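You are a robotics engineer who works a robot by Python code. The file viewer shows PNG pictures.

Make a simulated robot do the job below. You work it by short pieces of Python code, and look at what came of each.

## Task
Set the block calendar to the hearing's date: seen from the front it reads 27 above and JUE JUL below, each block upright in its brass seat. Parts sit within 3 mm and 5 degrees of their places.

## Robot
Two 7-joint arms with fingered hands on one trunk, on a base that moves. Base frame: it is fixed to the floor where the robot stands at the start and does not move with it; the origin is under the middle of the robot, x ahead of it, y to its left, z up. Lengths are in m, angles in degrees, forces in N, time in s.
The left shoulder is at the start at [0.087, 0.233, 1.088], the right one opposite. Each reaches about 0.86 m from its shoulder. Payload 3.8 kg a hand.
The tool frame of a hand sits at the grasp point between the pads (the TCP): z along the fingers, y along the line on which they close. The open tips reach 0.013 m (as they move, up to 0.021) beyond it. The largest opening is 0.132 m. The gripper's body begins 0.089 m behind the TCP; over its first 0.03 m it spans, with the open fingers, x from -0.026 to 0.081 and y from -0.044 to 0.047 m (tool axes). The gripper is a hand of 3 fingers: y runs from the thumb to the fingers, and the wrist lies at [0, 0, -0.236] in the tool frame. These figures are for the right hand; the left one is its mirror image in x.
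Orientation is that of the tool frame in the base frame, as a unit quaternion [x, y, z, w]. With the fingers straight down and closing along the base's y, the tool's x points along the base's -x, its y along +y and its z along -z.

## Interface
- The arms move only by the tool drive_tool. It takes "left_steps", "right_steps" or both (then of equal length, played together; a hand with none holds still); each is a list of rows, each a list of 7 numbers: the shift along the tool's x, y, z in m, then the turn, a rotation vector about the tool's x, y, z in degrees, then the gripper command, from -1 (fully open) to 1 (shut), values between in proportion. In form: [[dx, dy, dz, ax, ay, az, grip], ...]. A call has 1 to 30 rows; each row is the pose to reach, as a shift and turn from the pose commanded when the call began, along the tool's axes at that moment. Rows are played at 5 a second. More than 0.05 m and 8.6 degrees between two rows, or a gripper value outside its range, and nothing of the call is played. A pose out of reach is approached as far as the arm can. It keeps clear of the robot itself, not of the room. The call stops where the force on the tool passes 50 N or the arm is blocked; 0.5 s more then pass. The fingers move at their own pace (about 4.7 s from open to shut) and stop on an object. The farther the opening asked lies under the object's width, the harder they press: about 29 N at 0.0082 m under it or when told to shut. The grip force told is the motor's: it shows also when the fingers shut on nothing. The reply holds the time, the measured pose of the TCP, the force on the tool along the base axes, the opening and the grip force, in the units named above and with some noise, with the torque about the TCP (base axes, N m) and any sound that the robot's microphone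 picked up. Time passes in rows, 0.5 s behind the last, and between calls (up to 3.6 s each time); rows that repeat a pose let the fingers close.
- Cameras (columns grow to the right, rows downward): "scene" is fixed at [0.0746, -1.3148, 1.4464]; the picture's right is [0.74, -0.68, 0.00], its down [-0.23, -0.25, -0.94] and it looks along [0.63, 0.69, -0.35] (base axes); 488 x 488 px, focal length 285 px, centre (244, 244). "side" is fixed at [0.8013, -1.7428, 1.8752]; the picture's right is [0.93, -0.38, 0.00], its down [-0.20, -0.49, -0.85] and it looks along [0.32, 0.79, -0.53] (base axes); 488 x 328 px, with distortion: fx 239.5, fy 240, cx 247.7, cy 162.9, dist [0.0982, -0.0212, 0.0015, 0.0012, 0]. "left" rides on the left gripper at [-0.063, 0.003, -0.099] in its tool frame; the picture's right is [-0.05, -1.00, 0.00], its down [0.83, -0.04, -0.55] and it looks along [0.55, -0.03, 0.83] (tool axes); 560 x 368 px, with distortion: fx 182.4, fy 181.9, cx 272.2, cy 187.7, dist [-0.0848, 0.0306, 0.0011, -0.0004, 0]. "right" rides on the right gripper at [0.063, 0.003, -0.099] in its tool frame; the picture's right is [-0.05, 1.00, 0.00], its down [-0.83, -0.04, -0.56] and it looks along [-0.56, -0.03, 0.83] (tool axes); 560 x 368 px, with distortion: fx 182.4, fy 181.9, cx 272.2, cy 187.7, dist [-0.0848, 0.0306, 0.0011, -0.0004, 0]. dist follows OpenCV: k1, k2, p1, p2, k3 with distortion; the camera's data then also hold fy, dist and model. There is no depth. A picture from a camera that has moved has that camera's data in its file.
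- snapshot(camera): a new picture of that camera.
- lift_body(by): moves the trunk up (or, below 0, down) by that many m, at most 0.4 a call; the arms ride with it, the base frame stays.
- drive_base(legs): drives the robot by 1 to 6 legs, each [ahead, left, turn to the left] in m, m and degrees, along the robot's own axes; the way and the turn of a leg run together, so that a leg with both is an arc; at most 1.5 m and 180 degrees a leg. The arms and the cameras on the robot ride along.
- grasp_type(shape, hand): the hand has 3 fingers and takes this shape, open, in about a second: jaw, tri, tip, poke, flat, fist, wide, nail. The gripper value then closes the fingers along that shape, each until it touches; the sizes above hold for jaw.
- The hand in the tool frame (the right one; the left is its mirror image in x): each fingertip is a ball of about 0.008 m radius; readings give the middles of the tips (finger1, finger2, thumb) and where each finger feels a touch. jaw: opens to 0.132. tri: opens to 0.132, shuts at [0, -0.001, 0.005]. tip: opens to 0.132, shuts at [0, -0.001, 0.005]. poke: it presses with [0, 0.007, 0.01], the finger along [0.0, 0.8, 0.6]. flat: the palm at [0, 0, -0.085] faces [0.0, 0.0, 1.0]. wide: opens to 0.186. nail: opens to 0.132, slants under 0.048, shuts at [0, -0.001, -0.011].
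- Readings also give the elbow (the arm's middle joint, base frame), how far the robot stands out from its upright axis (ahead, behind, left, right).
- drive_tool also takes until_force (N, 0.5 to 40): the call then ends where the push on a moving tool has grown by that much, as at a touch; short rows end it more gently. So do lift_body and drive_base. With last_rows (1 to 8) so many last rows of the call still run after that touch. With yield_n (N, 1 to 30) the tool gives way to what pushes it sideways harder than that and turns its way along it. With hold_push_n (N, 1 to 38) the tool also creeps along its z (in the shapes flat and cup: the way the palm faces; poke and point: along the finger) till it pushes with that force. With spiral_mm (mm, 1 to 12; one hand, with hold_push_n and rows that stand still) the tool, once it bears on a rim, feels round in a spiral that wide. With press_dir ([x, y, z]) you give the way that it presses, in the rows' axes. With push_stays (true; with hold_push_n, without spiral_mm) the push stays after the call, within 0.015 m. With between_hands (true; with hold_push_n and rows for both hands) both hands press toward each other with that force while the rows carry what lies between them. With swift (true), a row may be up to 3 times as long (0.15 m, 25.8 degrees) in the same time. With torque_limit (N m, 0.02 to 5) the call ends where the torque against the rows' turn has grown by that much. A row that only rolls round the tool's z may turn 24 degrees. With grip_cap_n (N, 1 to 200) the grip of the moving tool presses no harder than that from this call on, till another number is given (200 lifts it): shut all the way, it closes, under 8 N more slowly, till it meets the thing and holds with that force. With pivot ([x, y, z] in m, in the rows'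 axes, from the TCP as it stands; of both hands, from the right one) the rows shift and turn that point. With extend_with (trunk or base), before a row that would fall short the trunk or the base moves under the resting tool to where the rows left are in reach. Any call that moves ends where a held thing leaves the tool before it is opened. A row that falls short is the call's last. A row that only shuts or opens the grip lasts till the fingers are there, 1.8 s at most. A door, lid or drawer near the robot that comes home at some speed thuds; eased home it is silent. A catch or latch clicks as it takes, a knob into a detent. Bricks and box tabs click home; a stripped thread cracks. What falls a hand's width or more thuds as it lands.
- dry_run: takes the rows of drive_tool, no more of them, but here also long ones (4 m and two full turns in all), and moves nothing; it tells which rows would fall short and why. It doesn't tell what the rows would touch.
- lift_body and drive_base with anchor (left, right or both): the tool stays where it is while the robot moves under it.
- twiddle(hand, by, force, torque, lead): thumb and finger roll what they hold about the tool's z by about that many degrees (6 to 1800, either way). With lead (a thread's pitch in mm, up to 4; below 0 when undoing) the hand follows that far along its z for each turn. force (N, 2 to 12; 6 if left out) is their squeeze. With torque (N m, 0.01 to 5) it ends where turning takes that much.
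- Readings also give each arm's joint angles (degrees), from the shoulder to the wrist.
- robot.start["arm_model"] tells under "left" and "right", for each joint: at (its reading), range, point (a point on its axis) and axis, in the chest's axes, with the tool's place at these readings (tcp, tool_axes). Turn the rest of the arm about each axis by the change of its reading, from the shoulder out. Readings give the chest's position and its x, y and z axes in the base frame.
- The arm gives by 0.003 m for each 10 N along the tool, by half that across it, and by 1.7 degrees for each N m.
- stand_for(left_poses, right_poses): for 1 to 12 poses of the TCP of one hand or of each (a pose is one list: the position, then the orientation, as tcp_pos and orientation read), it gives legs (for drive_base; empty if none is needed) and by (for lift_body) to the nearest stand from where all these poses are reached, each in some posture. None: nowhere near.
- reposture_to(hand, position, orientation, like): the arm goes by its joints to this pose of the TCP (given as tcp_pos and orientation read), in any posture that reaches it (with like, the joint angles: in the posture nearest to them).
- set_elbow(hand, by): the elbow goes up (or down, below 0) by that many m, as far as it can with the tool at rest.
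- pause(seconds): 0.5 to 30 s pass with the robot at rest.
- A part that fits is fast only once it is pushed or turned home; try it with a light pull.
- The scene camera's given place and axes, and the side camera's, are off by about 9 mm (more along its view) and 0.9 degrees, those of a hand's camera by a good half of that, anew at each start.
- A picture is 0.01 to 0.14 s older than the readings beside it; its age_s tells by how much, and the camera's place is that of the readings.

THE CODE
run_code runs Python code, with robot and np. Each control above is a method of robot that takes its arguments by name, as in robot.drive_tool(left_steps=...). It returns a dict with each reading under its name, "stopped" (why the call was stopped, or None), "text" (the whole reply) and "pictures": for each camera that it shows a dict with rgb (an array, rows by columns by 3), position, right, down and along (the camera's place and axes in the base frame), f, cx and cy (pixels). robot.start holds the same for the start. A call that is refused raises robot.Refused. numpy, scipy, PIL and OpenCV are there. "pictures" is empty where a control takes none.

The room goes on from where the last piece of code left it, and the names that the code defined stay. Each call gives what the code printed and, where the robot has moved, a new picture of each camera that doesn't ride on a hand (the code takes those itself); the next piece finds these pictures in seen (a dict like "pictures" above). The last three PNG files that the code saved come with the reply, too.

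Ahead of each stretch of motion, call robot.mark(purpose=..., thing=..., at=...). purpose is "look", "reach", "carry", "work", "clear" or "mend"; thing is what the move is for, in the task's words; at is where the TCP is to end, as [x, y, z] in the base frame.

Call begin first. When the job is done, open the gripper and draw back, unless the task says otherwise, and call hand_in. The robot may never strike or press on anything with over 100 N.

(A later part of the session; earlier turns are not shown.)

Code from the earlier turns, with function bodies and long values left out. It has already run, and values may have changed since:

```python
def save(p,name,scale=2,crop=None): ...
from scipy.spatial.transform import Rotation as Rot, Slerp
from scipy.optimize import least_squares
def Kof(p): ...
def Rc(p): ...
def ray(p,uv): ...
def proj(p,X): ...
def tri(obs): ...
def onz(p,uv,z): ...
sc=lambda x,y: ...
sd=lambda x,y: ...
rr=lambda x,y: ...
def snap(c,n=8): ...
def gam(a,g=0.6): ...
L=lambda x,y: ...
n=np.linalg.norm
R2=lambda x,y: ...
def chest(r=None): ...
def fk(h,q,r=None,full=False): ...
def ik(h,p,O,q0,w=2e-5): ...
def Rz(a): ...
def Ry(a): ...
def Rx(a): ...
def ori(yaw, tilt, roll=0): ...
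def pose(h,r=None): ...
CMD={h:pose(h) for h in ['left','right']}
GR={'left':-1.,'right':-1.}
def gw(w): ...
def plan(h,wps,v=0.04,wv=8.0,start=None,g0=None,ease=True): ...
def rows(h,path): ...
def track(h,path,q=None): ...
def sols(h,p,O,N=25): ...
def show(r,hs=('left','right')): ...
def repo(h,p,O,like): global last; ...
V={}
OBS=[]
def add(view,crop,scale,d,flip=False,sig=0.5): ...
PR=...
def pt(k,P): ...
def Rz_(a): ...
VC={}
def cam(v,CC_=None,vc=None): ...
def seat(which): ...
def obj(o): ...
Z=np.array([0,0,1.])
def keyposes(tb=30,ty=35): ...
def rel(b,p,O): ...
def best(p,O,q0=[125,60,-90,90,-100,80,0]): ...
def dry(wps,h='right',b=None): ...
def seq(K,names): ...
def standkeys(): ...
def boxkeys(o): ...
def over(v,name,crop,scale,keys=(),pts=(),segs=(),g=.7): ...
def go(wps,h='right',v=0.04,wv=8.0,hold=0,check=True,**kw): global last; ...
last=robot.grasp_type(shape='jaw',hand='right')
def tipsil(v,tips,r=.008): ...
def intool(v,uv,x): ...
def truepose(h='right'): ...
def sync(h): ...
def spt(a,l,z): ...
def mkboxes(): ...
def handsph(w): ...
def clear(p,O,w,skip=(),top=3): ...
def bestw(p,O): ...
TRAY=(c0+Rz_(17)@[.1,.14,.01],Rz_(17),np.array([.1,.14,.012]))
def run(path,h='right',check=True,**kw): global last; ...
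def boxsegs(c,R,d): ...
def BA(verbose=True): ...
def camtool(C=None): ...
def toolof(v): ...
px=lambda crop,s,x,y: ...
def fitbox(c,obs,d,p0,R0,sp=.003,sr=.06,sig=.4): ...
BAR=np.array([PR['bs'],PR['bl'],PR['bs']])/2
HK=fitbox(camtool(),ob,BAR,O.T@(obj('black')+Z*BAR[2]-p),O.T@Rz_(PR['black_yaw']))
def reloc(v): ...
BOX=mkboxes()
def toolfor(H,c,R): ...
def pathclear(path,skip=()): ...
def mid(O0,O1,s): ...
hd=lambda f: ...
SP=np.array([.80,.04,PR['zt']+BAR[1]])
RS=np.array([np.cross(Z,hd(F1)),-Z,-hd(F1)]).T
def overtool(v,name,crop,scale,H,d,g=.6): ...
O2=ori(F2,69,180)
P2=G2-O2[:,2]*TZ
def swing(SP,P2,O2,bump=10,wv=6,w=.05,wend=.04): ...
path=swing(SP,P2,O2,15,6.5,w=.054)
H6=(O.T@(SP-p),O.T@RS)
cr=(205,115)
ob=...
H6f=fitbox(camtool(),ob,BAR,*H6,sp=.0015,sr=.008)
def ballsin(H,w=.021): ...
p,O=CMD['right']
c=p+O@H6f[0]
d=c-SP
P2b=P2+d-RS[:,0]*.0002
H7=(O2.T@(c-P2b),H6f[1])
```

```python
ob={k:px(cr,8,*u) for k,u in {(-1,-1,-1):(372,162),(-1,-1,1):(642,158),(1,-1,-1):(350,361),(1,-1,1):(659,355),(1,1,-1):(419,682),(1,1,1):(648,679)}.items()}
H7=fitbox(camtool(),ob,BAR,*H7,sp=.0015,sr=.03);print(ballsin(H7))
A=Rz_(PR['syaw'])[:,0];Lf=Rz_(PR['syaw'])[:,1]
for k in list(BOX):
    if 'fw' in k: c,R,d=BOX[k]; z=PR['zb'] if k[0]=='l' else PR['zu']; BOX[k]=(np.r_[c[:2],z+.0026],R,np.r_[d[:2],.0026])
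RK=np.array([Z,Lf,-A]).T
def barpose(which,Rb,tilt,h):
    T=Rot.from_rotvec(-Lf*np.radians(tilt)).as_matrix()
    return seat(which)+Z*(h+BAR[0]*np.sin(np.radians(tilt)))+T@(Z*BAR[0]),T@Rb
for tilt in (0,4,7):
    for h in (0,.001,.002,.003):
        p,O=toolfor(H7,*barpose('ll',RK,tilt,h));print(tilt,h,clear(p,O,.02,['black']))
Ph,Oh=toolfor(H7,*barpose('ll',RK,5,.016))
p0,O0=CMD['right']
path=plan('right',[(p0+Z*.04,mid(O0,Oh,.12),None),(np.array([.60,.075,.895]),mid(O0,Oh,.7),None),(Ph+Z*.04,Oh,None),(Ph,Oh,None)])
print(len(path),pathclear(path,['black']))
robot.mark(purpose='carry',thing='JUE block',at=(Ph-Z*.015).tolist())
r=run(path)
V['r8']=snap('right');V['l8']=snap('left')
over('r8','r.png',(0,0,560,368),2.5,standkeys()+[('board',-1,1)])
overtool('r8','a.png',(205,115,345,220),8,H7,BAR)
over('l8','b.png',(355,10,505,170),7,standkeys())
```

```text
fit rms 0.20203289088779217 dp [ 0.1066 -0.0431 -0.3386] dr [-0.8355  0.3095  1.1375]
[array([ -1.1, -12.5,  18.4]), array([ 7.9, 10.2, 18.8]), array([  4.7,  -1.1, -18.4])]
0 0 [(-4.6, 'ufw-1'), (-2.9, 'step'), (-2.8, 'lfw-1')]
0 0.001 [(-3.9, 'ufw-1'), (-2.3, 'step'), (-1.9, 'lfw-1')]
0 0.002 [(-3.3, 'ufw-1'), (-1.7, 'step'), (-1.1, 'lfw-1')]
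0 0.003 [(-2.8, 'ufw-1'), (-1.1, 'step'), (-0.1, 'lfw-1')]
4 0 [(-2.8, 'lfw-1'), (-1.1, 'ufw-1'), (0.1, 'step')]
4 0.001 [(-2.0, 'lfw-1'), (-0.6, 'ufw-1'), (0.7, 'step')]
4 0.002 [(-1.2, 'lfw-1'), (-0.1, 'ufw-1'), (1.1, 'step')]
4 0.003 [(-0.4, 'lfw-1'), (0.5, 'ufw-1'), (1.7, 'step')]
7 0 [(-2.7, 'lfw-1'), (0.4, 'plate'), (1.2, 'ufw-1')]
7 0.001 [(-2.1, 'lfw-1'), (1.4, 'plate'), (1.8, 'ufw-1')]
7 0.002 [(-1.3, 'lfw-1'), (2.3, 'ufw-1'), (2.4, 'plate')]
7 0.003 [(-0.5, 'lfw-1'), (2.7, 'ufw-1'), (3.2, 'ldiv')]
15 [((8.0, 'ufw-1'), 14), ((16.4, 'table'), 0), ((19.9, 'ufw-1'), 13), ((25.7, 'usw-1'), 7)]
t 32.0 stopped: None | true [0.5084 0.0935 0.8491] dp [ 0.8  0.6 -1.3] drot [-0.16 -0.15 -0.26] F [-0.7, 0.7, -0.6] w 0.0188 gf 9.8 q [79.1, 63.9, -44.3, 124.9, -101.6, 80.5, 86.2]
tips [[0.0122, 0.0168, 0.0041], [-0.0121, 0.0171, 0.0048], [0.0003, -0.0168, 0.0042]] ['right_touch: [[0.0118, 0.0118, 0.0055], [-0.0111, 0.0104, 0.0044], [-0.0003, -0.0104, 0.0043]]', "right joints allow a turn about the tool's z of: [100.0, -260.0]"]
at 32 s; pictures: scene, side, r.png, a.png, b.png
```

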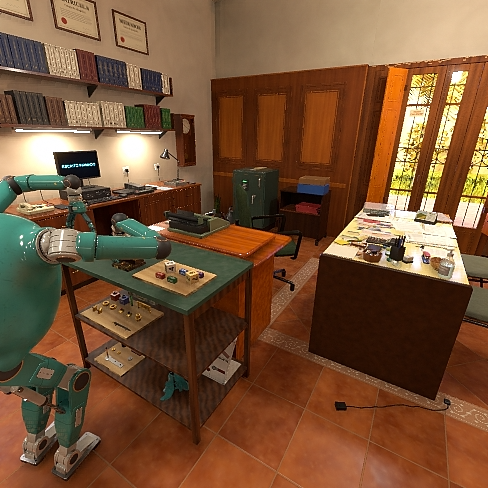

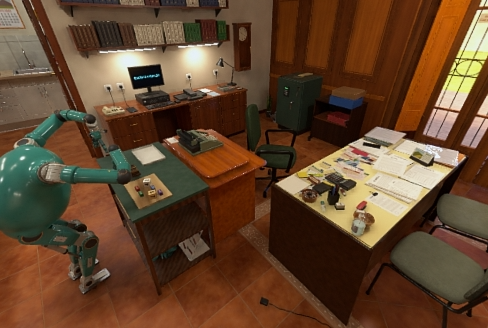

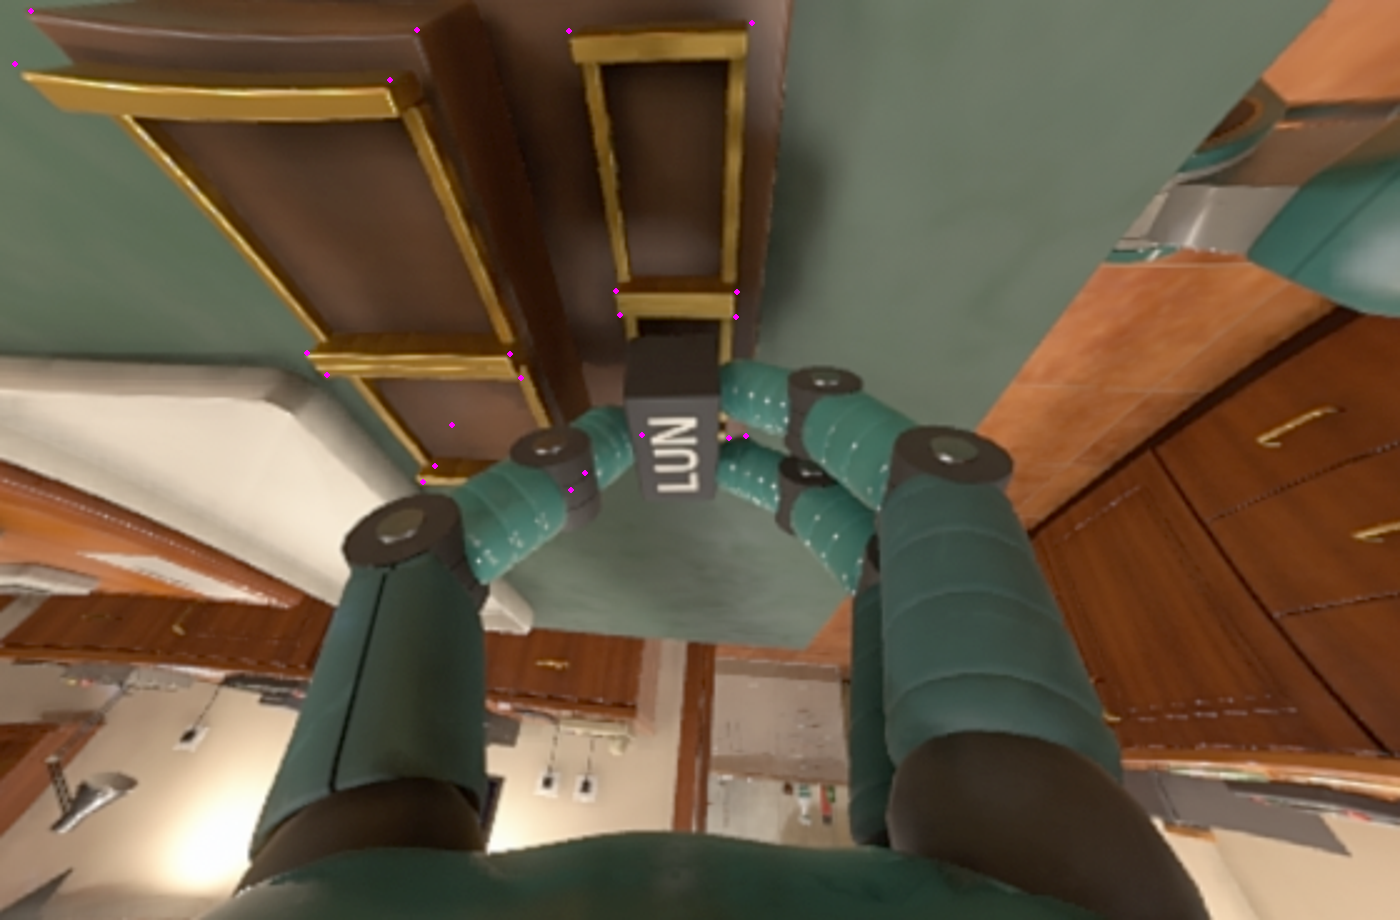

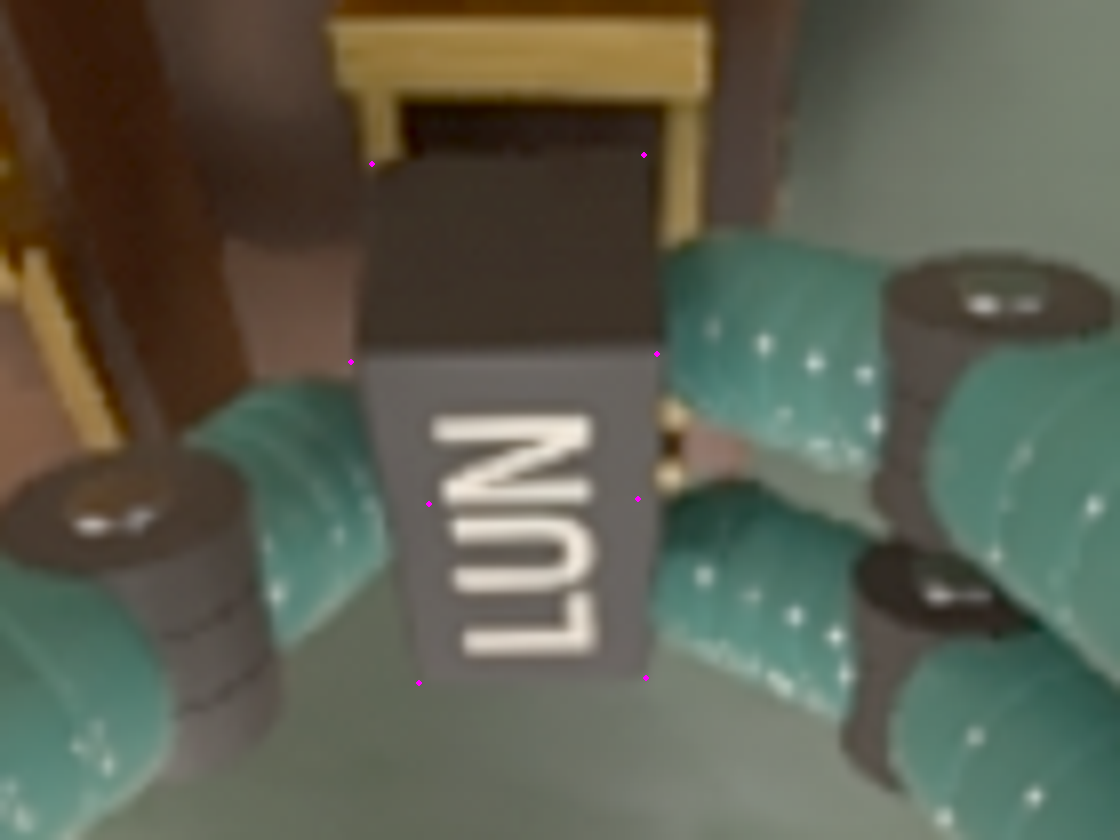

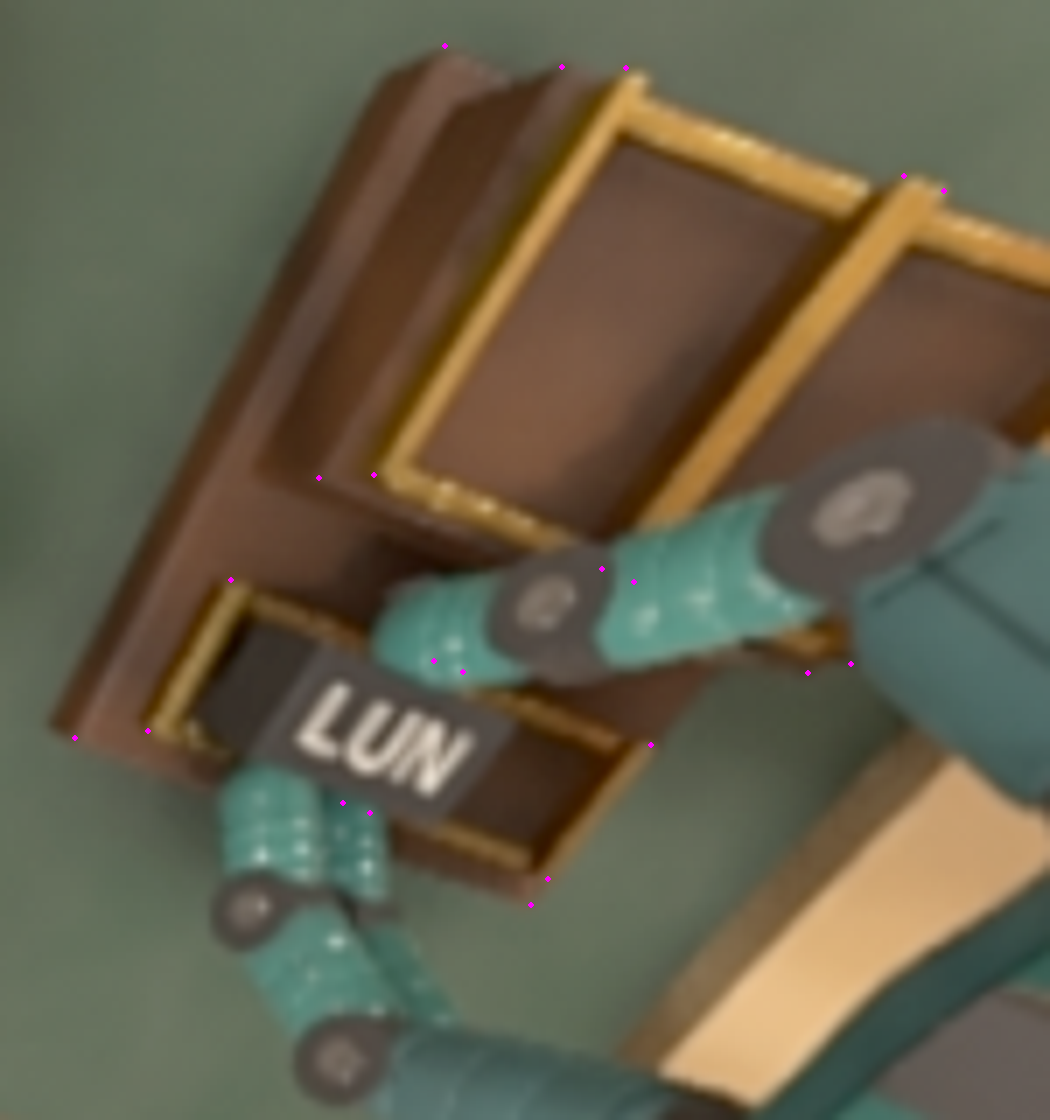

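```python
over('r8','a.png',(200,0,330,145),8,g=.6)
over('r8','b.png',(0,0,200,70),7,g=.6)
over('r8','c.png',(110,120,240,205),9,g=.6)
```

```text
at 32 s; pictures: a.png, b.png, c.png
```

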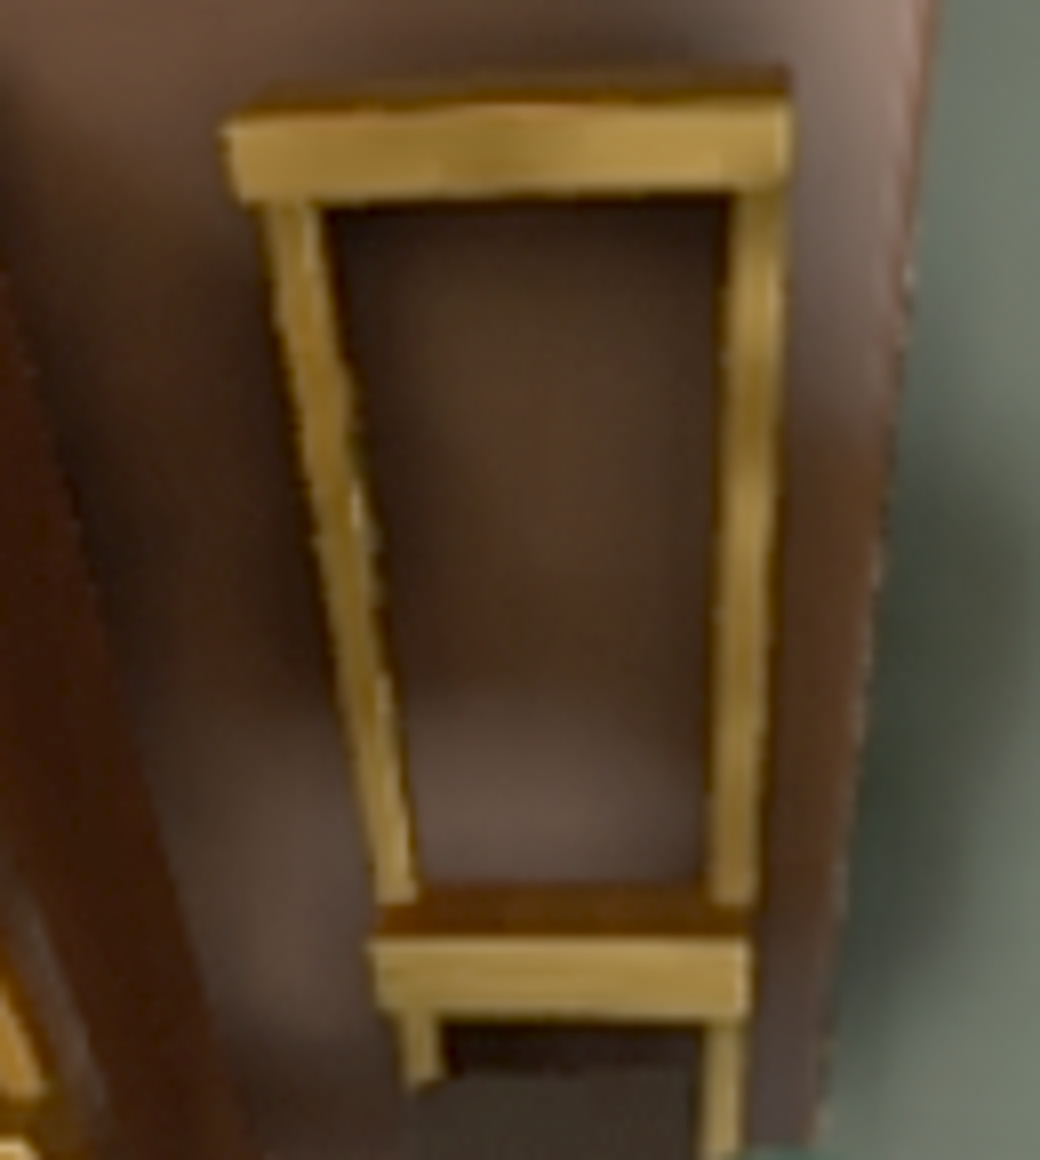

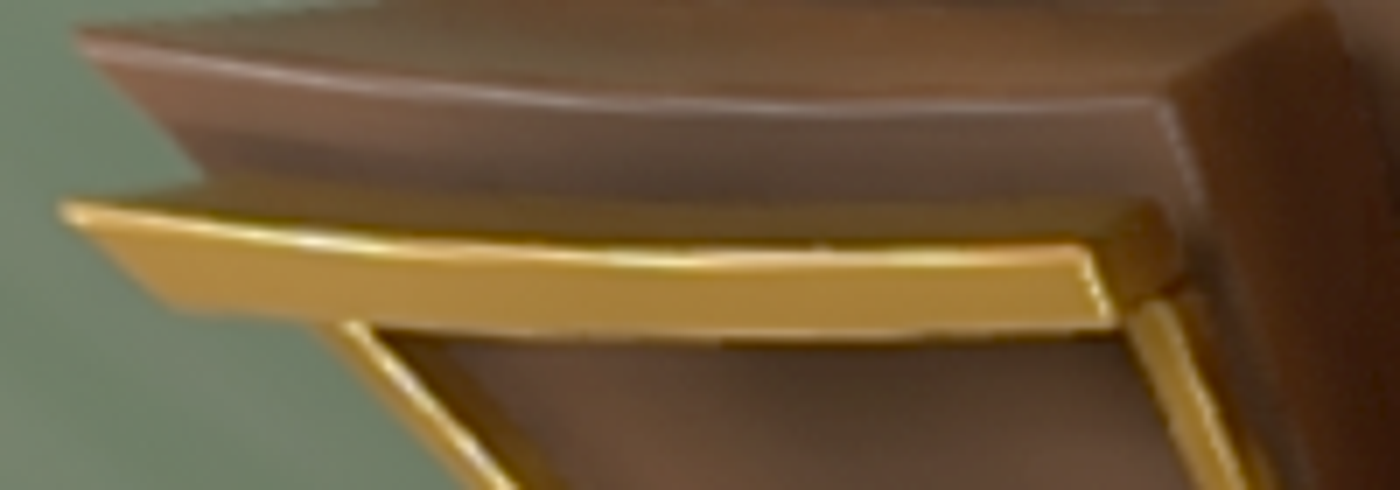

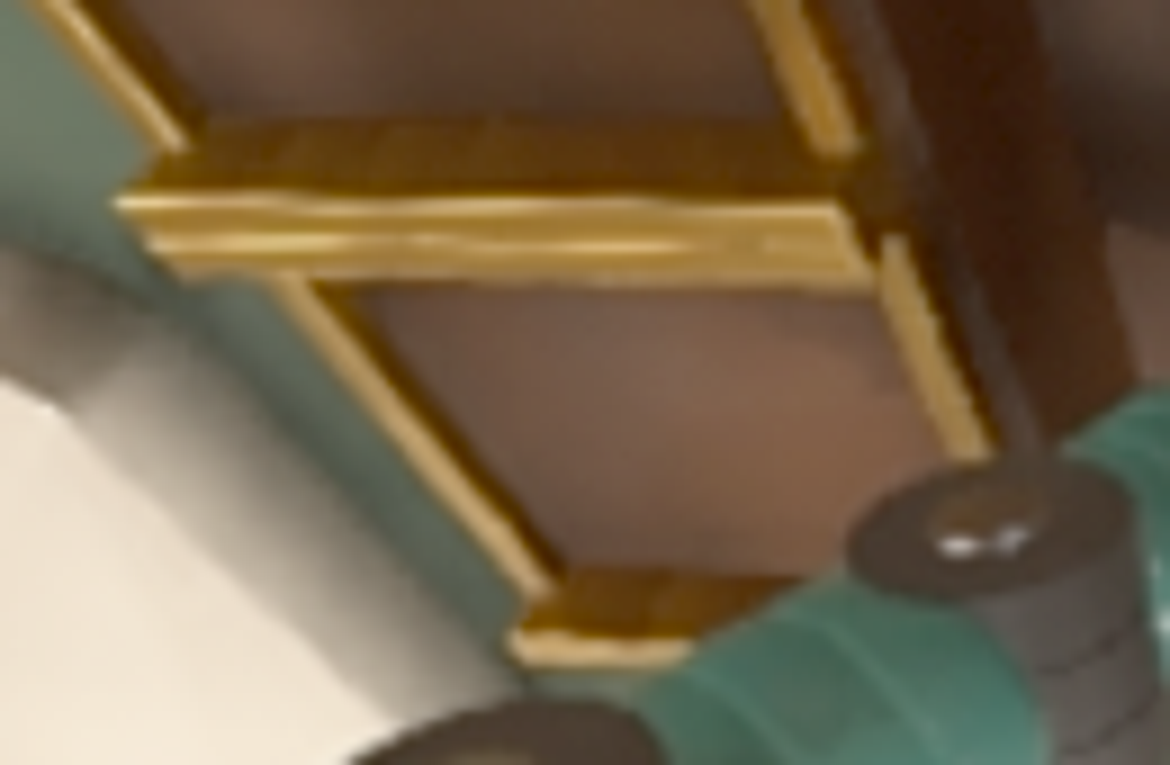

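```python
pt0=pt
def pt(k,P):
    if k[0] in('lf','uf'):
        a,l,inn=k[1:];u=k[0]=='uf'
        v=[(P['au'] if u else 0)+a*((P['Du'] if u else P['Do'])-inn*P['t']),l*P['dm'],(P['zu'] if u else P['zb'])+P['hf']]
        return np.array([P['sx'],P['sy'],0])+Rz_(P['syaw'])@v
    return pt0(k,P)
add('r8',(200,0),8,{('lo',1,-1,1):(222,120),('lo',-1,-1,1):(792,104),('li',1,-1,1):(238,203),('li',-1,-1,1):(790,190),('lo',-1,-1,0):(790,66),('ld',1,-1,1):(369,938),('ld',-1,-1,1):(751,938),('ld',1,1,1):(380,1011),('ld',-1,1,1):(748,1018),
('lf',1,-1,0):(380,903),('lf',1,-1,1):(419,901),('lf',-1,-1,1):(710,905),('lf',-1,-1,0):(755,905)})
add('r8',(0,0),7,{('uo',1,-1,1):(52,200),('ui',1,-1,1):(172,308),('uo',-1,-1,1):(1088,244),('ui',-1,-1,1):(1115,329),('st',1,-1,1):(66,33),('st',-1,-1,1):(1165,95),('st',-1,-1,0):(1325,-2)},sig=.9)
add('r8',(110,120),9,{('ud',1,-1,1):(108,196),('ud',1,1,1):(183,277),('ud',-1,-1,1):(838,204),('ud',-1,1,1):(876,290),('ui',1,1,1):(502,633),('uo',1,1,1):(525,668),('uf',1,-1,0):(165,152),('uf',1,-1,1):(195,150),('uf',-1,-1,1):(818,158),('uf',-1,-1,0):(862,156)})
BA();print({k:(v*1000).round(1) for k,v in VC.items()})
ob={k:px(cr,8,*u) for k,u in {(-1,-1,-1):(377,160),(-1,-1,1):(648,155),(1,-1,-1):(354,354),(1,-1,1):(662,347),(1,1,-1):(420,681),(1,1,1):(650,677)}.items()}
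H8=fitbox(camtool(),ob,BAR,*H7,sp=.001,sr=.02);print(ballsin(H8))
def instand(v,H,which,Rgoal):
    p,O=toolof(v);Rs=Rz_(PR['syaw'])
    print('tool-cmd',(p-CMD['right'][0])*1000,Rot.from_matrix(O@CMD['right'][1].T).as_rotvec(degrees=True),'obj centre in seat (a,l,z)',((p+O@H[0]-seat(which))@Rs*1000).round(1),'rot',(Rot.from_matrix(O@H[1]@Rgoal.T).as_rotvec(degrees=True)@Rs).round(1))
instand('r8',H8,'ll',RK)
p,O=toolof('r8');over('l8','b.png',(355,70,465,150),10,standkeys(),segs=boxsegs(p+O@H8[0],O@H8[1],BAR))
```

```text
rms 0.42339913308223903 [('r1', ('lo', 1, -1, 1), array([-1.4,  0.3])), ('r1', ('st', -1, -1, 0), array([1.9, 0.4])), ('r1', ('pl', -1, -1, 1), array([-1.5, -0.8])), ('r4', ('white', -1, 1, 1), array([-1.7,  1.3])), ('r4', ('white', -1, -1, 1), array([ 1., -1.])), ('r8', ('ui', -1, -1, 1), array([ 1.6, -0.2])), ('r8', ('uf', 1, -1, 0), array([-1.5, -0.2]))]
bx=0.6599(0.0009) by=-0.1953(0.0008) byaw=16.5619(0.1740) bz=0.8138(0.0009) bw=0.1696(0.0006) bd=0.1095(0.0005) cube=0.0433(0.0002) bl=0.0432(0.0003) bs=0.0211(0.0001) white_x=0.6668(0.0007) white_y=-0.1462(0.0007) white_yaw=-13.4292(0.2154) yellow_x=0.6914(0.0010) yellow_y=-0.3046(0.0010) yellow_yaw=0.1677(0.4673) black_x=0.6277(0.0006) black_y=-0.0810(0.0007) black_yaw=13.9557(0.3604) blue_x=0.6987(0.0009) blue_y=-0.2188(0.0008) blue_yaw=12.5094(0.6725) sx=0.5163(0.0006) sy=0.0713(0.0008) syaw=17.0757(0.1470) zb=0.8150(0.0008) Lo=0.0520(0.0002) Do=0.0147(0.0001) t=0.0034(0.0001) hs=0.0086(0.0003) hf=0.0039(0.0003) dm=0.0035(0.0001) au=0.0600(0.0002) zu=0.8388(0.0008) Du=0.0257(0.0001) Lu=0.0521(0.0002) hu=0.0088(0.0002) stf=0.0324(0.0002) stb=0.0871(0.0004) stw=0.0559(0.0002) pf=-0.0211(0.0003) pb=0.0930(0.0004) pw=0.0614(0.0003) zt=0.8002(0.0009) red_x=0.5976(0.0006) red_y=-0.1779(0.0006) red_yaw=16.5415(0.4700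)
{'r': array([ 0.0021,  0.0046,  0.0007,  0.0034, -0.0011, -0.0004]), 'l': array([ 0.0008, -0.0016, -0.0035, -0.002 , -0.0004,  0.0056])} [0.0004 0.0004 0.0006 0.0017 0.0019 0.0023 0.0015 0.0014 0.0014 0.0043 0.0036 0.0039]
{'l0': array([-0. , -0.1, -0.4,  0.3, -0.2,  1.3]), 'r0': array([ 0.1, -0.2, -0.3,  0.8,  0. ,  0.7]), 'r1': array([ 0.3, -0.3,  0. , -0.3, -2. ,  0.9]), 'l2': array([ 0.1, -0.1,  0.2, -0.8,  0.1,  0. ]), 'r2': array([-0.4, -0. ,  0.5,  0.4, -0.5,  0.9]), 'r3': array([ 0.8,  0.4,  0.5, -0.7, -0.3, -1.6]), 'r4': array([-0.8,  0.1, -0.6,  1.7,  1.1, -1.1]), 'r8': array([ 0.2, -0.3, -0.3,  0. ,  1.2,  0.2])}
fit rms 0.14583660374092572 dp [0.1855 0.2554 0.1698] dr [-0.1595 -0.5789  0.1928]
[array([ -0.9, -12.4,  18.1]), array([ 7.9, 10.4, 18.6]), array([  5. ,  -0.9, -18.6])]
tool-cmd [ 0.5582  0.1573 -1.4242] [-0.1834 -0.1074 -0.2049] obj centre in seat (a,l,z) [-0.7 -0.2 25.8] rot [ 0.4 -4.8 -0.3]
at 32 s; pictures: b.png
```

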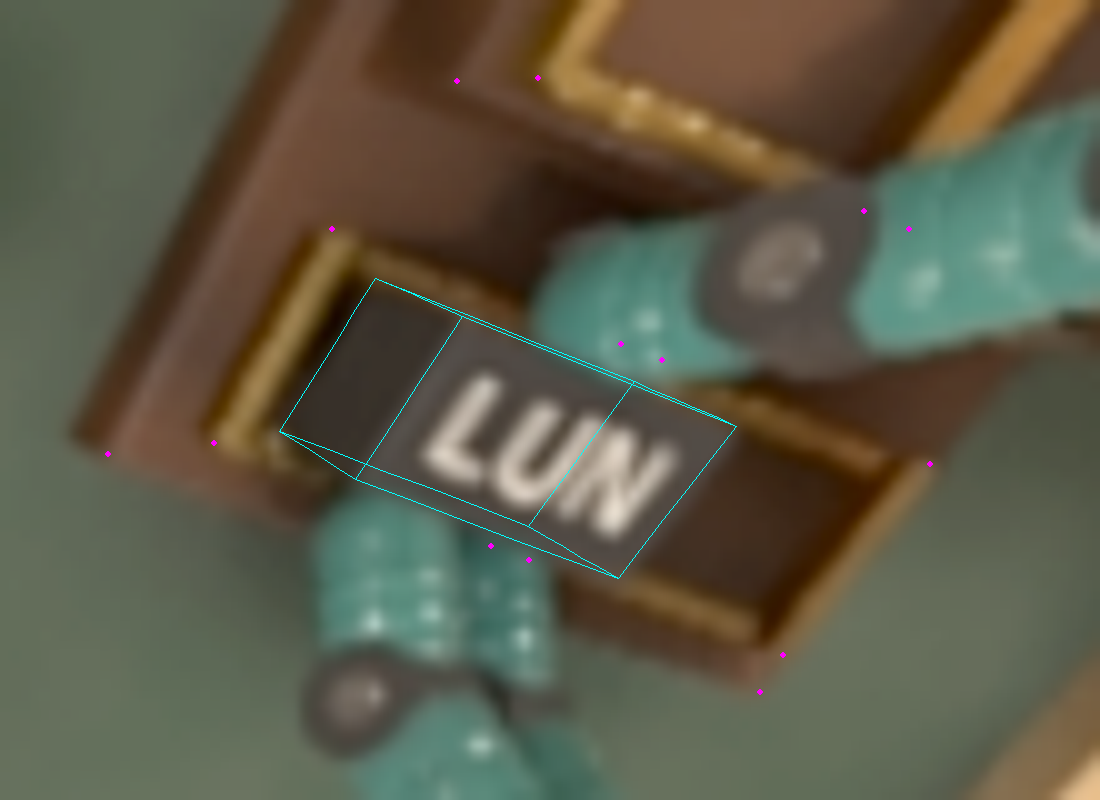

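```python
reloc('r8')
def rebox():
    global BOX
    old=dict(BOX);BOX=mkboxes();BOX['tray']=TRAY
    for k in MOVED: BOX[k]=MOVED[k]
A=Rz_(PR['syaw'])[:,0];Lf=Rz_(PR['syaw'])[:,1];RK=np.array([Z,Lf,-A]).T
MOVED={'black':(seat('ll')+Z*BAR[0],RK,BAR)};rebox()
Pe,Oe=toolfor(H8,*barpose('ll',RK,5.5,.0005))
print([clear(Pe+Z*h,Oe,.02,['black']) for h in (0,.001)])
path=[(Pe+Z*h,Oe,GR['right']) for h in (.012,.009,.0065,.0045,.003,.002,.001,0)]
r=run(path,until_force=2.5)
V['r9']=snap('right');V['l9']=snap('left')
over('r9','a.png',(180,0,350,215),5,standkeys(),g=.6)
over('l9','b.png',(355,70,465,150),10,standkeys(),segs=boxsegs(*barpose('ll',RK,5.5,.0015),BAR))
```

```text
[[(-1.3, 'lfw-1'), (1.0, 'ufw-1'), (1.4, 'plate')], [(-0.5, 'lfw-1'), (1.5, 'ufw-1'), (1.9, 'step')]]
t 33.7 stopped: stopped in row 6 (right hand): the force on the tool changed by as much as was asked; the commanded pose now lies on the row's line, as far along as the tool got | true [0.5069 0.0946 0.8411] dp [-0.8  1.3  5.9] drot [ 0.17  0.01 -0.2 ] F [-0.3, 0.0, 0.7] w 0.0187 gf 10.1 q [78.4, 63.5, -45.1, 125.1, -103.6, 80.1, 86.3]
tips [[0.0122, 0.0168, 0.0041], [-0.0121, 0.0171, 0.0048], [0.0003, -0.0168, 0.0042]] ['right_touch: [[0.0116, 0.012, 0.0058], [-0.0113, 0.0111, 0.0049], [0.0004, -0.011, 0.0038]]', "right joints allow a turn about the tool's z of: [100.0, -260.0]", "stopped in row 6 (right hand): the force on the tool changed by as much as was asked; the commanded pose now lies on the row's line, as far along as the tool got"]
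at 34 s; pictures: scene, side, a.png, b.png
```

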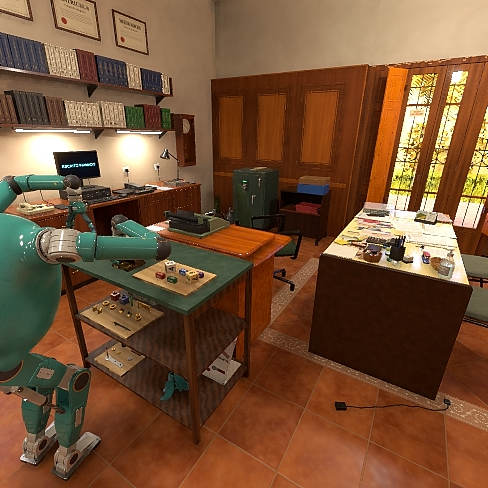

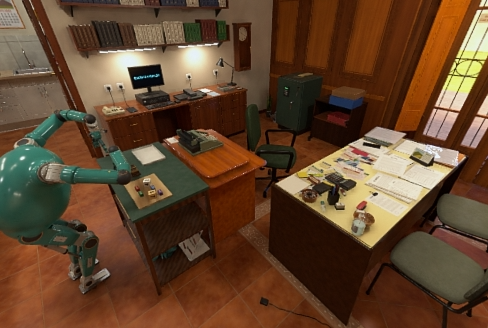

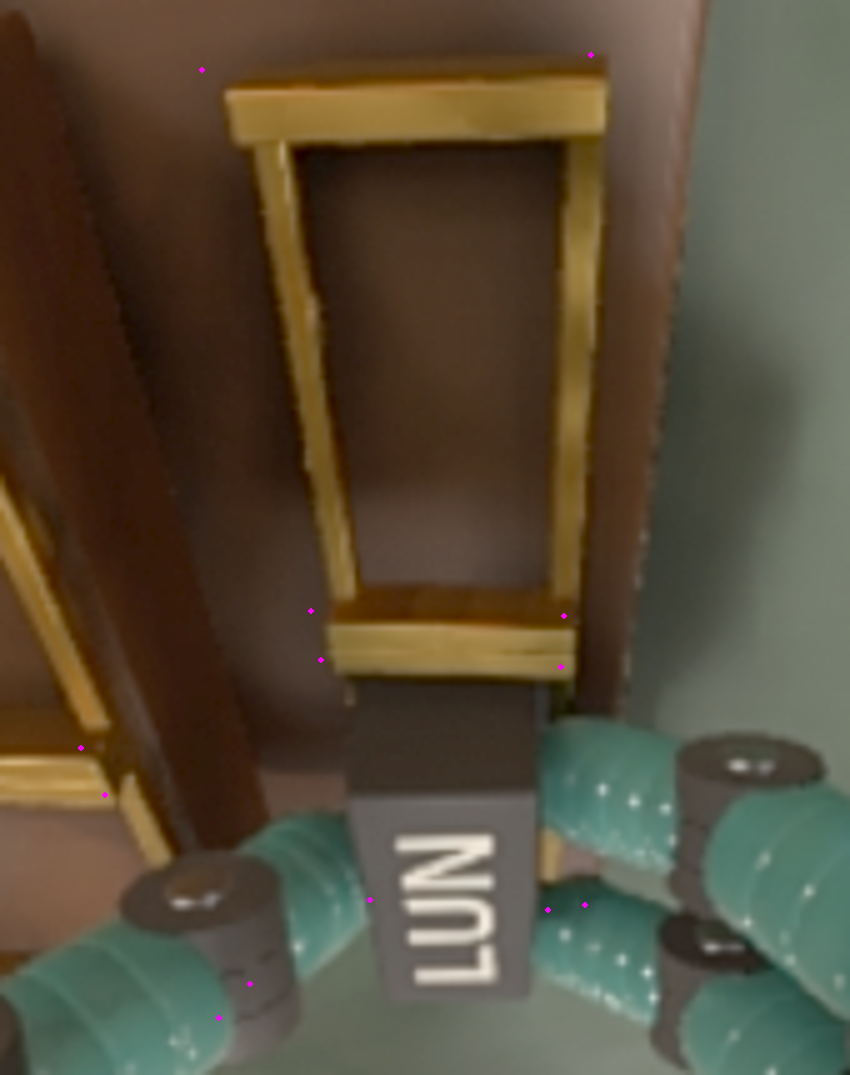

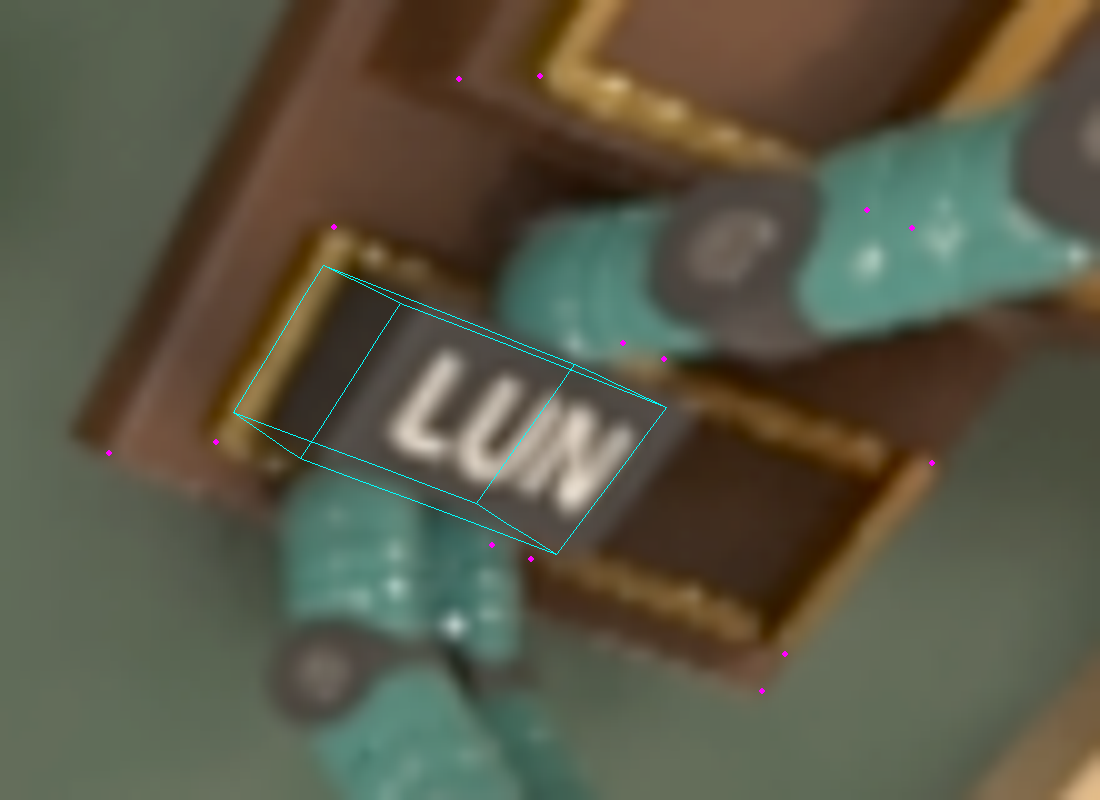

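```python
def localize(v):
    ob=[o for o in OBS if o[0]==v];X=np.array([pt(o[1],PR) for o in ob]);U=np.array([o[2] for o in ob]);sg=np.array([[o[3]] for o in ob]);sv=np.array([.0015]*3+[.003]*3)
    f=lambda x:np.r_[((proj(cam(v,None,x*sv),X)-U)/sg).ravel(),x]
    s=least_squares(f,np.zeros(6),loss='soft_l1',f_scale=2);VC[v]=s.x*sv;print(v,'loc rms',np.sqrt(np.mean((s.fun[:-6].reshape(-1,2)*sg)**2)),(VC[v]*1000).round(1))
add('r9',(180,0),5,{('lo',1,-1,1):(222,88),('lo',-1,-1,1):(608,77),('li',1,-1,1):(235,145),('li',-1,-1,1):(606,134),('ld',1,-1,1):(328,622),('ld',-1,-1,1):(576,626),('ld',1,1,1):(337,672),('ld',-1,1,1):(573,678),('lf',1,-1,0):(334,600),('lf',-1,-1,0):(579,602),('ud',-1,-1,1):(98,757),('ud',-1,1,1):(121,805)})
localize('r9');instand('r9',H8,'ll',RK)
p,O=toolof('r9');print(clear(p,O,.019,['black'],5),last['right_torque'],p-Pe)
over('r9','a.png',(190,105,340,215),8,standkeys(),g=.5,segs=boxsegs(p+O@H8[0],O@H8[1],BAR))
over('r9','b.png',(190,105,340,215),8,g=.5)
```

```text
r9 loc rms 0.29783681507981163 [-1.3 -0.9 -0.5  1.4 -2.3  0.1]
tool-cmd [ 1.8643 -0.5975 -0.3949] [-0.0512 -0.0841 -0.1209] obj centre in seat (a,l,z) [ 0.3  0.4 17.5] rot [ 0.1 -5.6 -0.3]
[(3.0, 'ufw-1'), (3.1, 'lfw-1'), (3.5, 'step'), (4.3, 'ldiv'), (6.9, 'plate')] [-0.01, 0.02, -0.03] [0.0011 0.0007 0.0055]
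at 34 s; pictures: a.png, b.png
```

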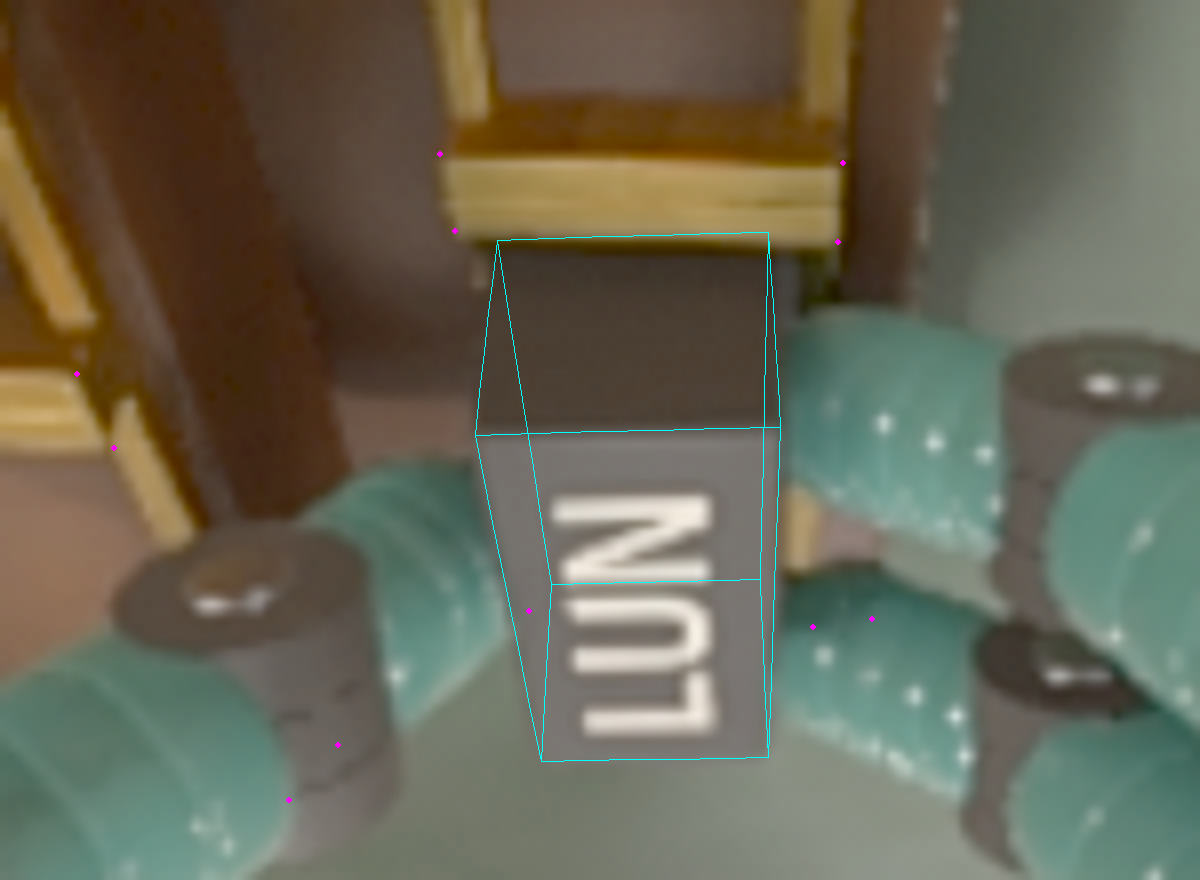

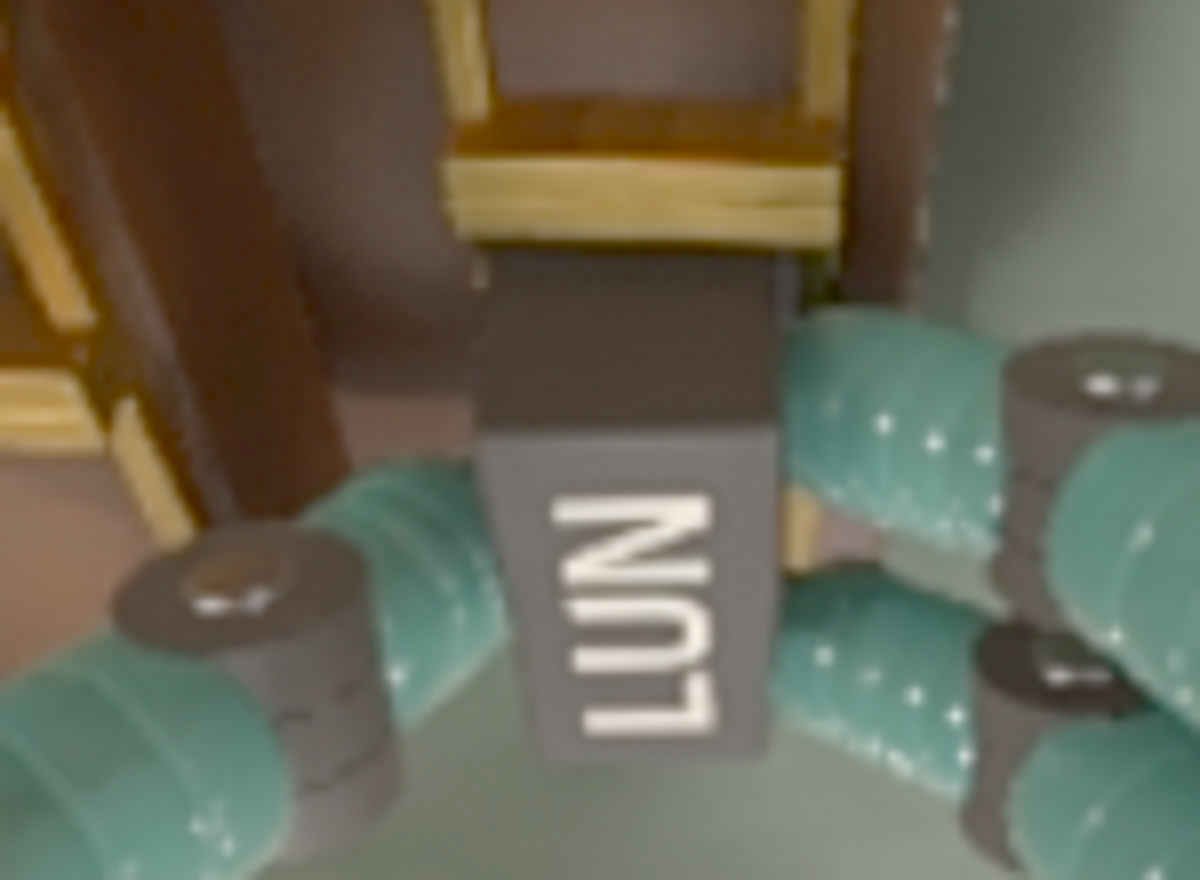

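```python
add('l9',(355,70),10,{('lo',1,1,1):(330,228),('lo',-1,1,1):(213,443),('lo',1,-1,1):(935,463),('lo',-1,-1,1):(783,654),('uo',-1,1,1):(543,78),('pl',-1,1,1):(108,451)})
localize('l9')
p,O=toolof('r9')
def capfit(ur,ul,x0):
    f=lambda x:np.r_[proj(cam('r9'),p+O@[x0+x[0],x[1],x[2]])[0]-ur,proj(cam('l9'),p+O@[-x0-x[0],x[1],x[2]])[0]-ul]
    s=least_squares(f,[.01,0,-.02],x_scale=.01);return s.x,s.fun
print('t dip',capfit(px((190,105),8,235,578),px((355,70),10,728,247),0))
print('f dip',capfit(px((190,105),8,1122,372),px((355,70),10,308,667),.0122))
H=handsph(.019);th=H[48:64]
pts=[]
for s in th[::2]: 
    X=p+O@s[:3];c=cam('l9')['position'];d=(X-c)/n(X-c); e1=np.cross(d,[0,0,1]);e1/=n(e1);e2=np.cross(d,e1)
    pts+=[X+s[3]*(np.cos(a)*e1+np.sin(a)*e2) for a in np.linspace(0,2*np.pi,14)]
over('l9','b.png',(355,70,465,150),10,pts=pts,segs=boxsegs(p+O@H8[0],O@H8[1],BAR))
print(th[[0,7,15]]);print(last['text'])
```

```text
l9 loc rms 0.18767485157896607 [ 0.2 -0.2  0.2 -0.3  0.  -0.1]
t dip (array([ 0.0104, -0.027 , -0.0152]), array([ 0.027 , -0.0166,  0.0442, -0.022 ]))
f dip (array([ 0.0072,  0.034 , -0.008 ]), array([-0.1995, -0.0108, -0.131 ,  0.4653]))
[[ 0.     -0.0183  0.0045  0.0088]
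 [ 0.     -0.0293 -0.0144  0.0108]
 [ 0.     -0.0503 -0.0456  0.013 ]]
clock: 33.7
left_tcp_pos: [0.3938, 0.2347, 0.9865]
left_orientation: [-0.262, 0.965, -0.001, 0.0]
left_wrist_force: [-0.5, -0.1, -0.2]
left_torque: [0.02, -0.02, 0.0]
left_grip_width: 0.132
left_grip_force: 0.0
left_shape: jaw
left_fingertips: [[-0.012, 0.0731, 0.0045], [0.0118, 0.074, 0.0048], [0.0004, -0.0748, 0.0035]]
left_joint angles: [129.9, 58.4, -76.4, 110.2, -68.6, 92.1, -8.7]
left_elbow: [0.1841, 0.447, 1.1991]
right_tcp_pos: [0.5083, 0.0931, 0.8411]
right_orientation: [0.797, -0.572, -0.115, -0.157]
right_wrist_force: [-0.3, 0.0, 0.7]
right_torque: [-0.01, 0.02, -0.03]
right_grip_width: 0.0187
right_grip_force: 10.1
right_shape: jaw
right_fingertips: [[0.0122, 0.0168, 0.0041], [-0.0121, 0.0171, 0.0048], [0.0003, -0.0168, 0.0042]]
right_touch: [[0.0116, 0.012, 0.0058], [-0.0113, 0.0111, 0.0049], [0.0004, -0.011, 0.0038]]
right_joint angles: [78.4, 63.5, -45.1, 125.1, -103.6, 80.1, 86.3]
right_elbow: [0.5548, -0.2828, 1.0039]
right joints allow a turn about the tool's z of: [100.0, -260.0]
trunk travel left (down, up): [-0.378, 0.103]
robot x, y, heading: [0.0574, -0.0472, 30.4]
stands out: [0.52, 0.28, 0.423, 0.526]
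chest position: [0.0929, -0.0296, 1.0784]
chest axes: [[0.7736, 0.4514, -0.4446], [-0.504, 0.8637, 0.0], [0.384, 0.2241, 0.8957]]
stopped in row 6 (right hand): the force on the tool changed by as much as was asked; the commanded pose now lies on the row's line, as far along as the tool got
at 34 s; pictures: b.png
```

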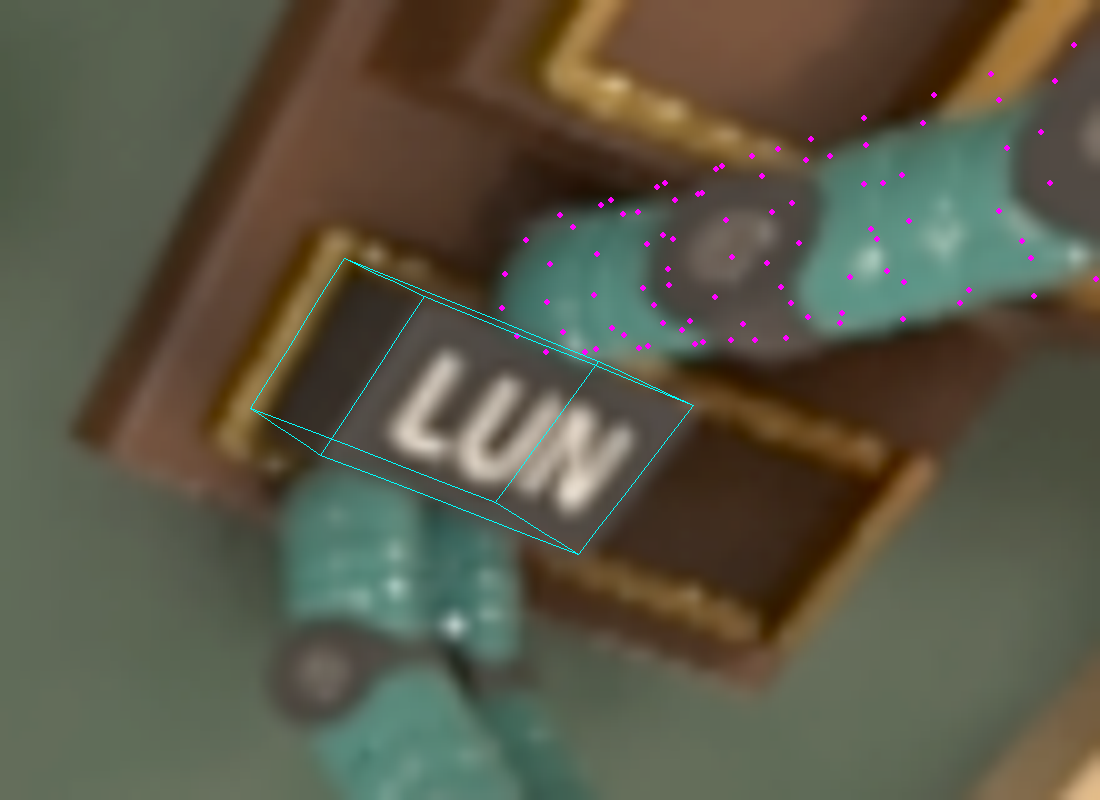

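```python
reloc('r9')
c,R=barpose('ll',RK,4,.0012);Pe,Oe=toolfor(H8,c+A*.0004,R)
path=[(Pe+Z*h,Oe,GR['right']) for h in (.0042,.003,.002,.001,0,0)]
r=run(path,until_force=7)
V['r10']=snap('right');V['l10']=snap('left')
over('r10','a.png',(180,0,350,215),5,g=.6)
over('l10','b.png',(355,70,465,150),10,standkeys(),segs=boxsegs(c,R,BAR))
```

```text
t 35.0 stopped: None | true [0.5074 0.0934 0.837 ] dp [-1.2 -0.1  1.3] drot [-0.14 -0.05  0.33] F [-0.3, 1.1, 2.1] w 0.0189 gf 10.1 q [78.2, 63.3, -45.1, 123.9, -102.1, 80.2, 85.0]
tips [[0.0122, 0.0168, 0.0041], [-0.0121, 0.0171, 0.0048], [0.0003, -0.0168, 0.0042]] ['right_touch: [[0.0124, 0.0116, 0.007], [-0.0105, 0.0107, 0.0056], [0.0002, -0.0105, 0.0039]]', "right joints allow a turn about the tool's z of: [90.0, -260.0]"]
at 35 s; pictures: scene, side, a.png, b.png
```

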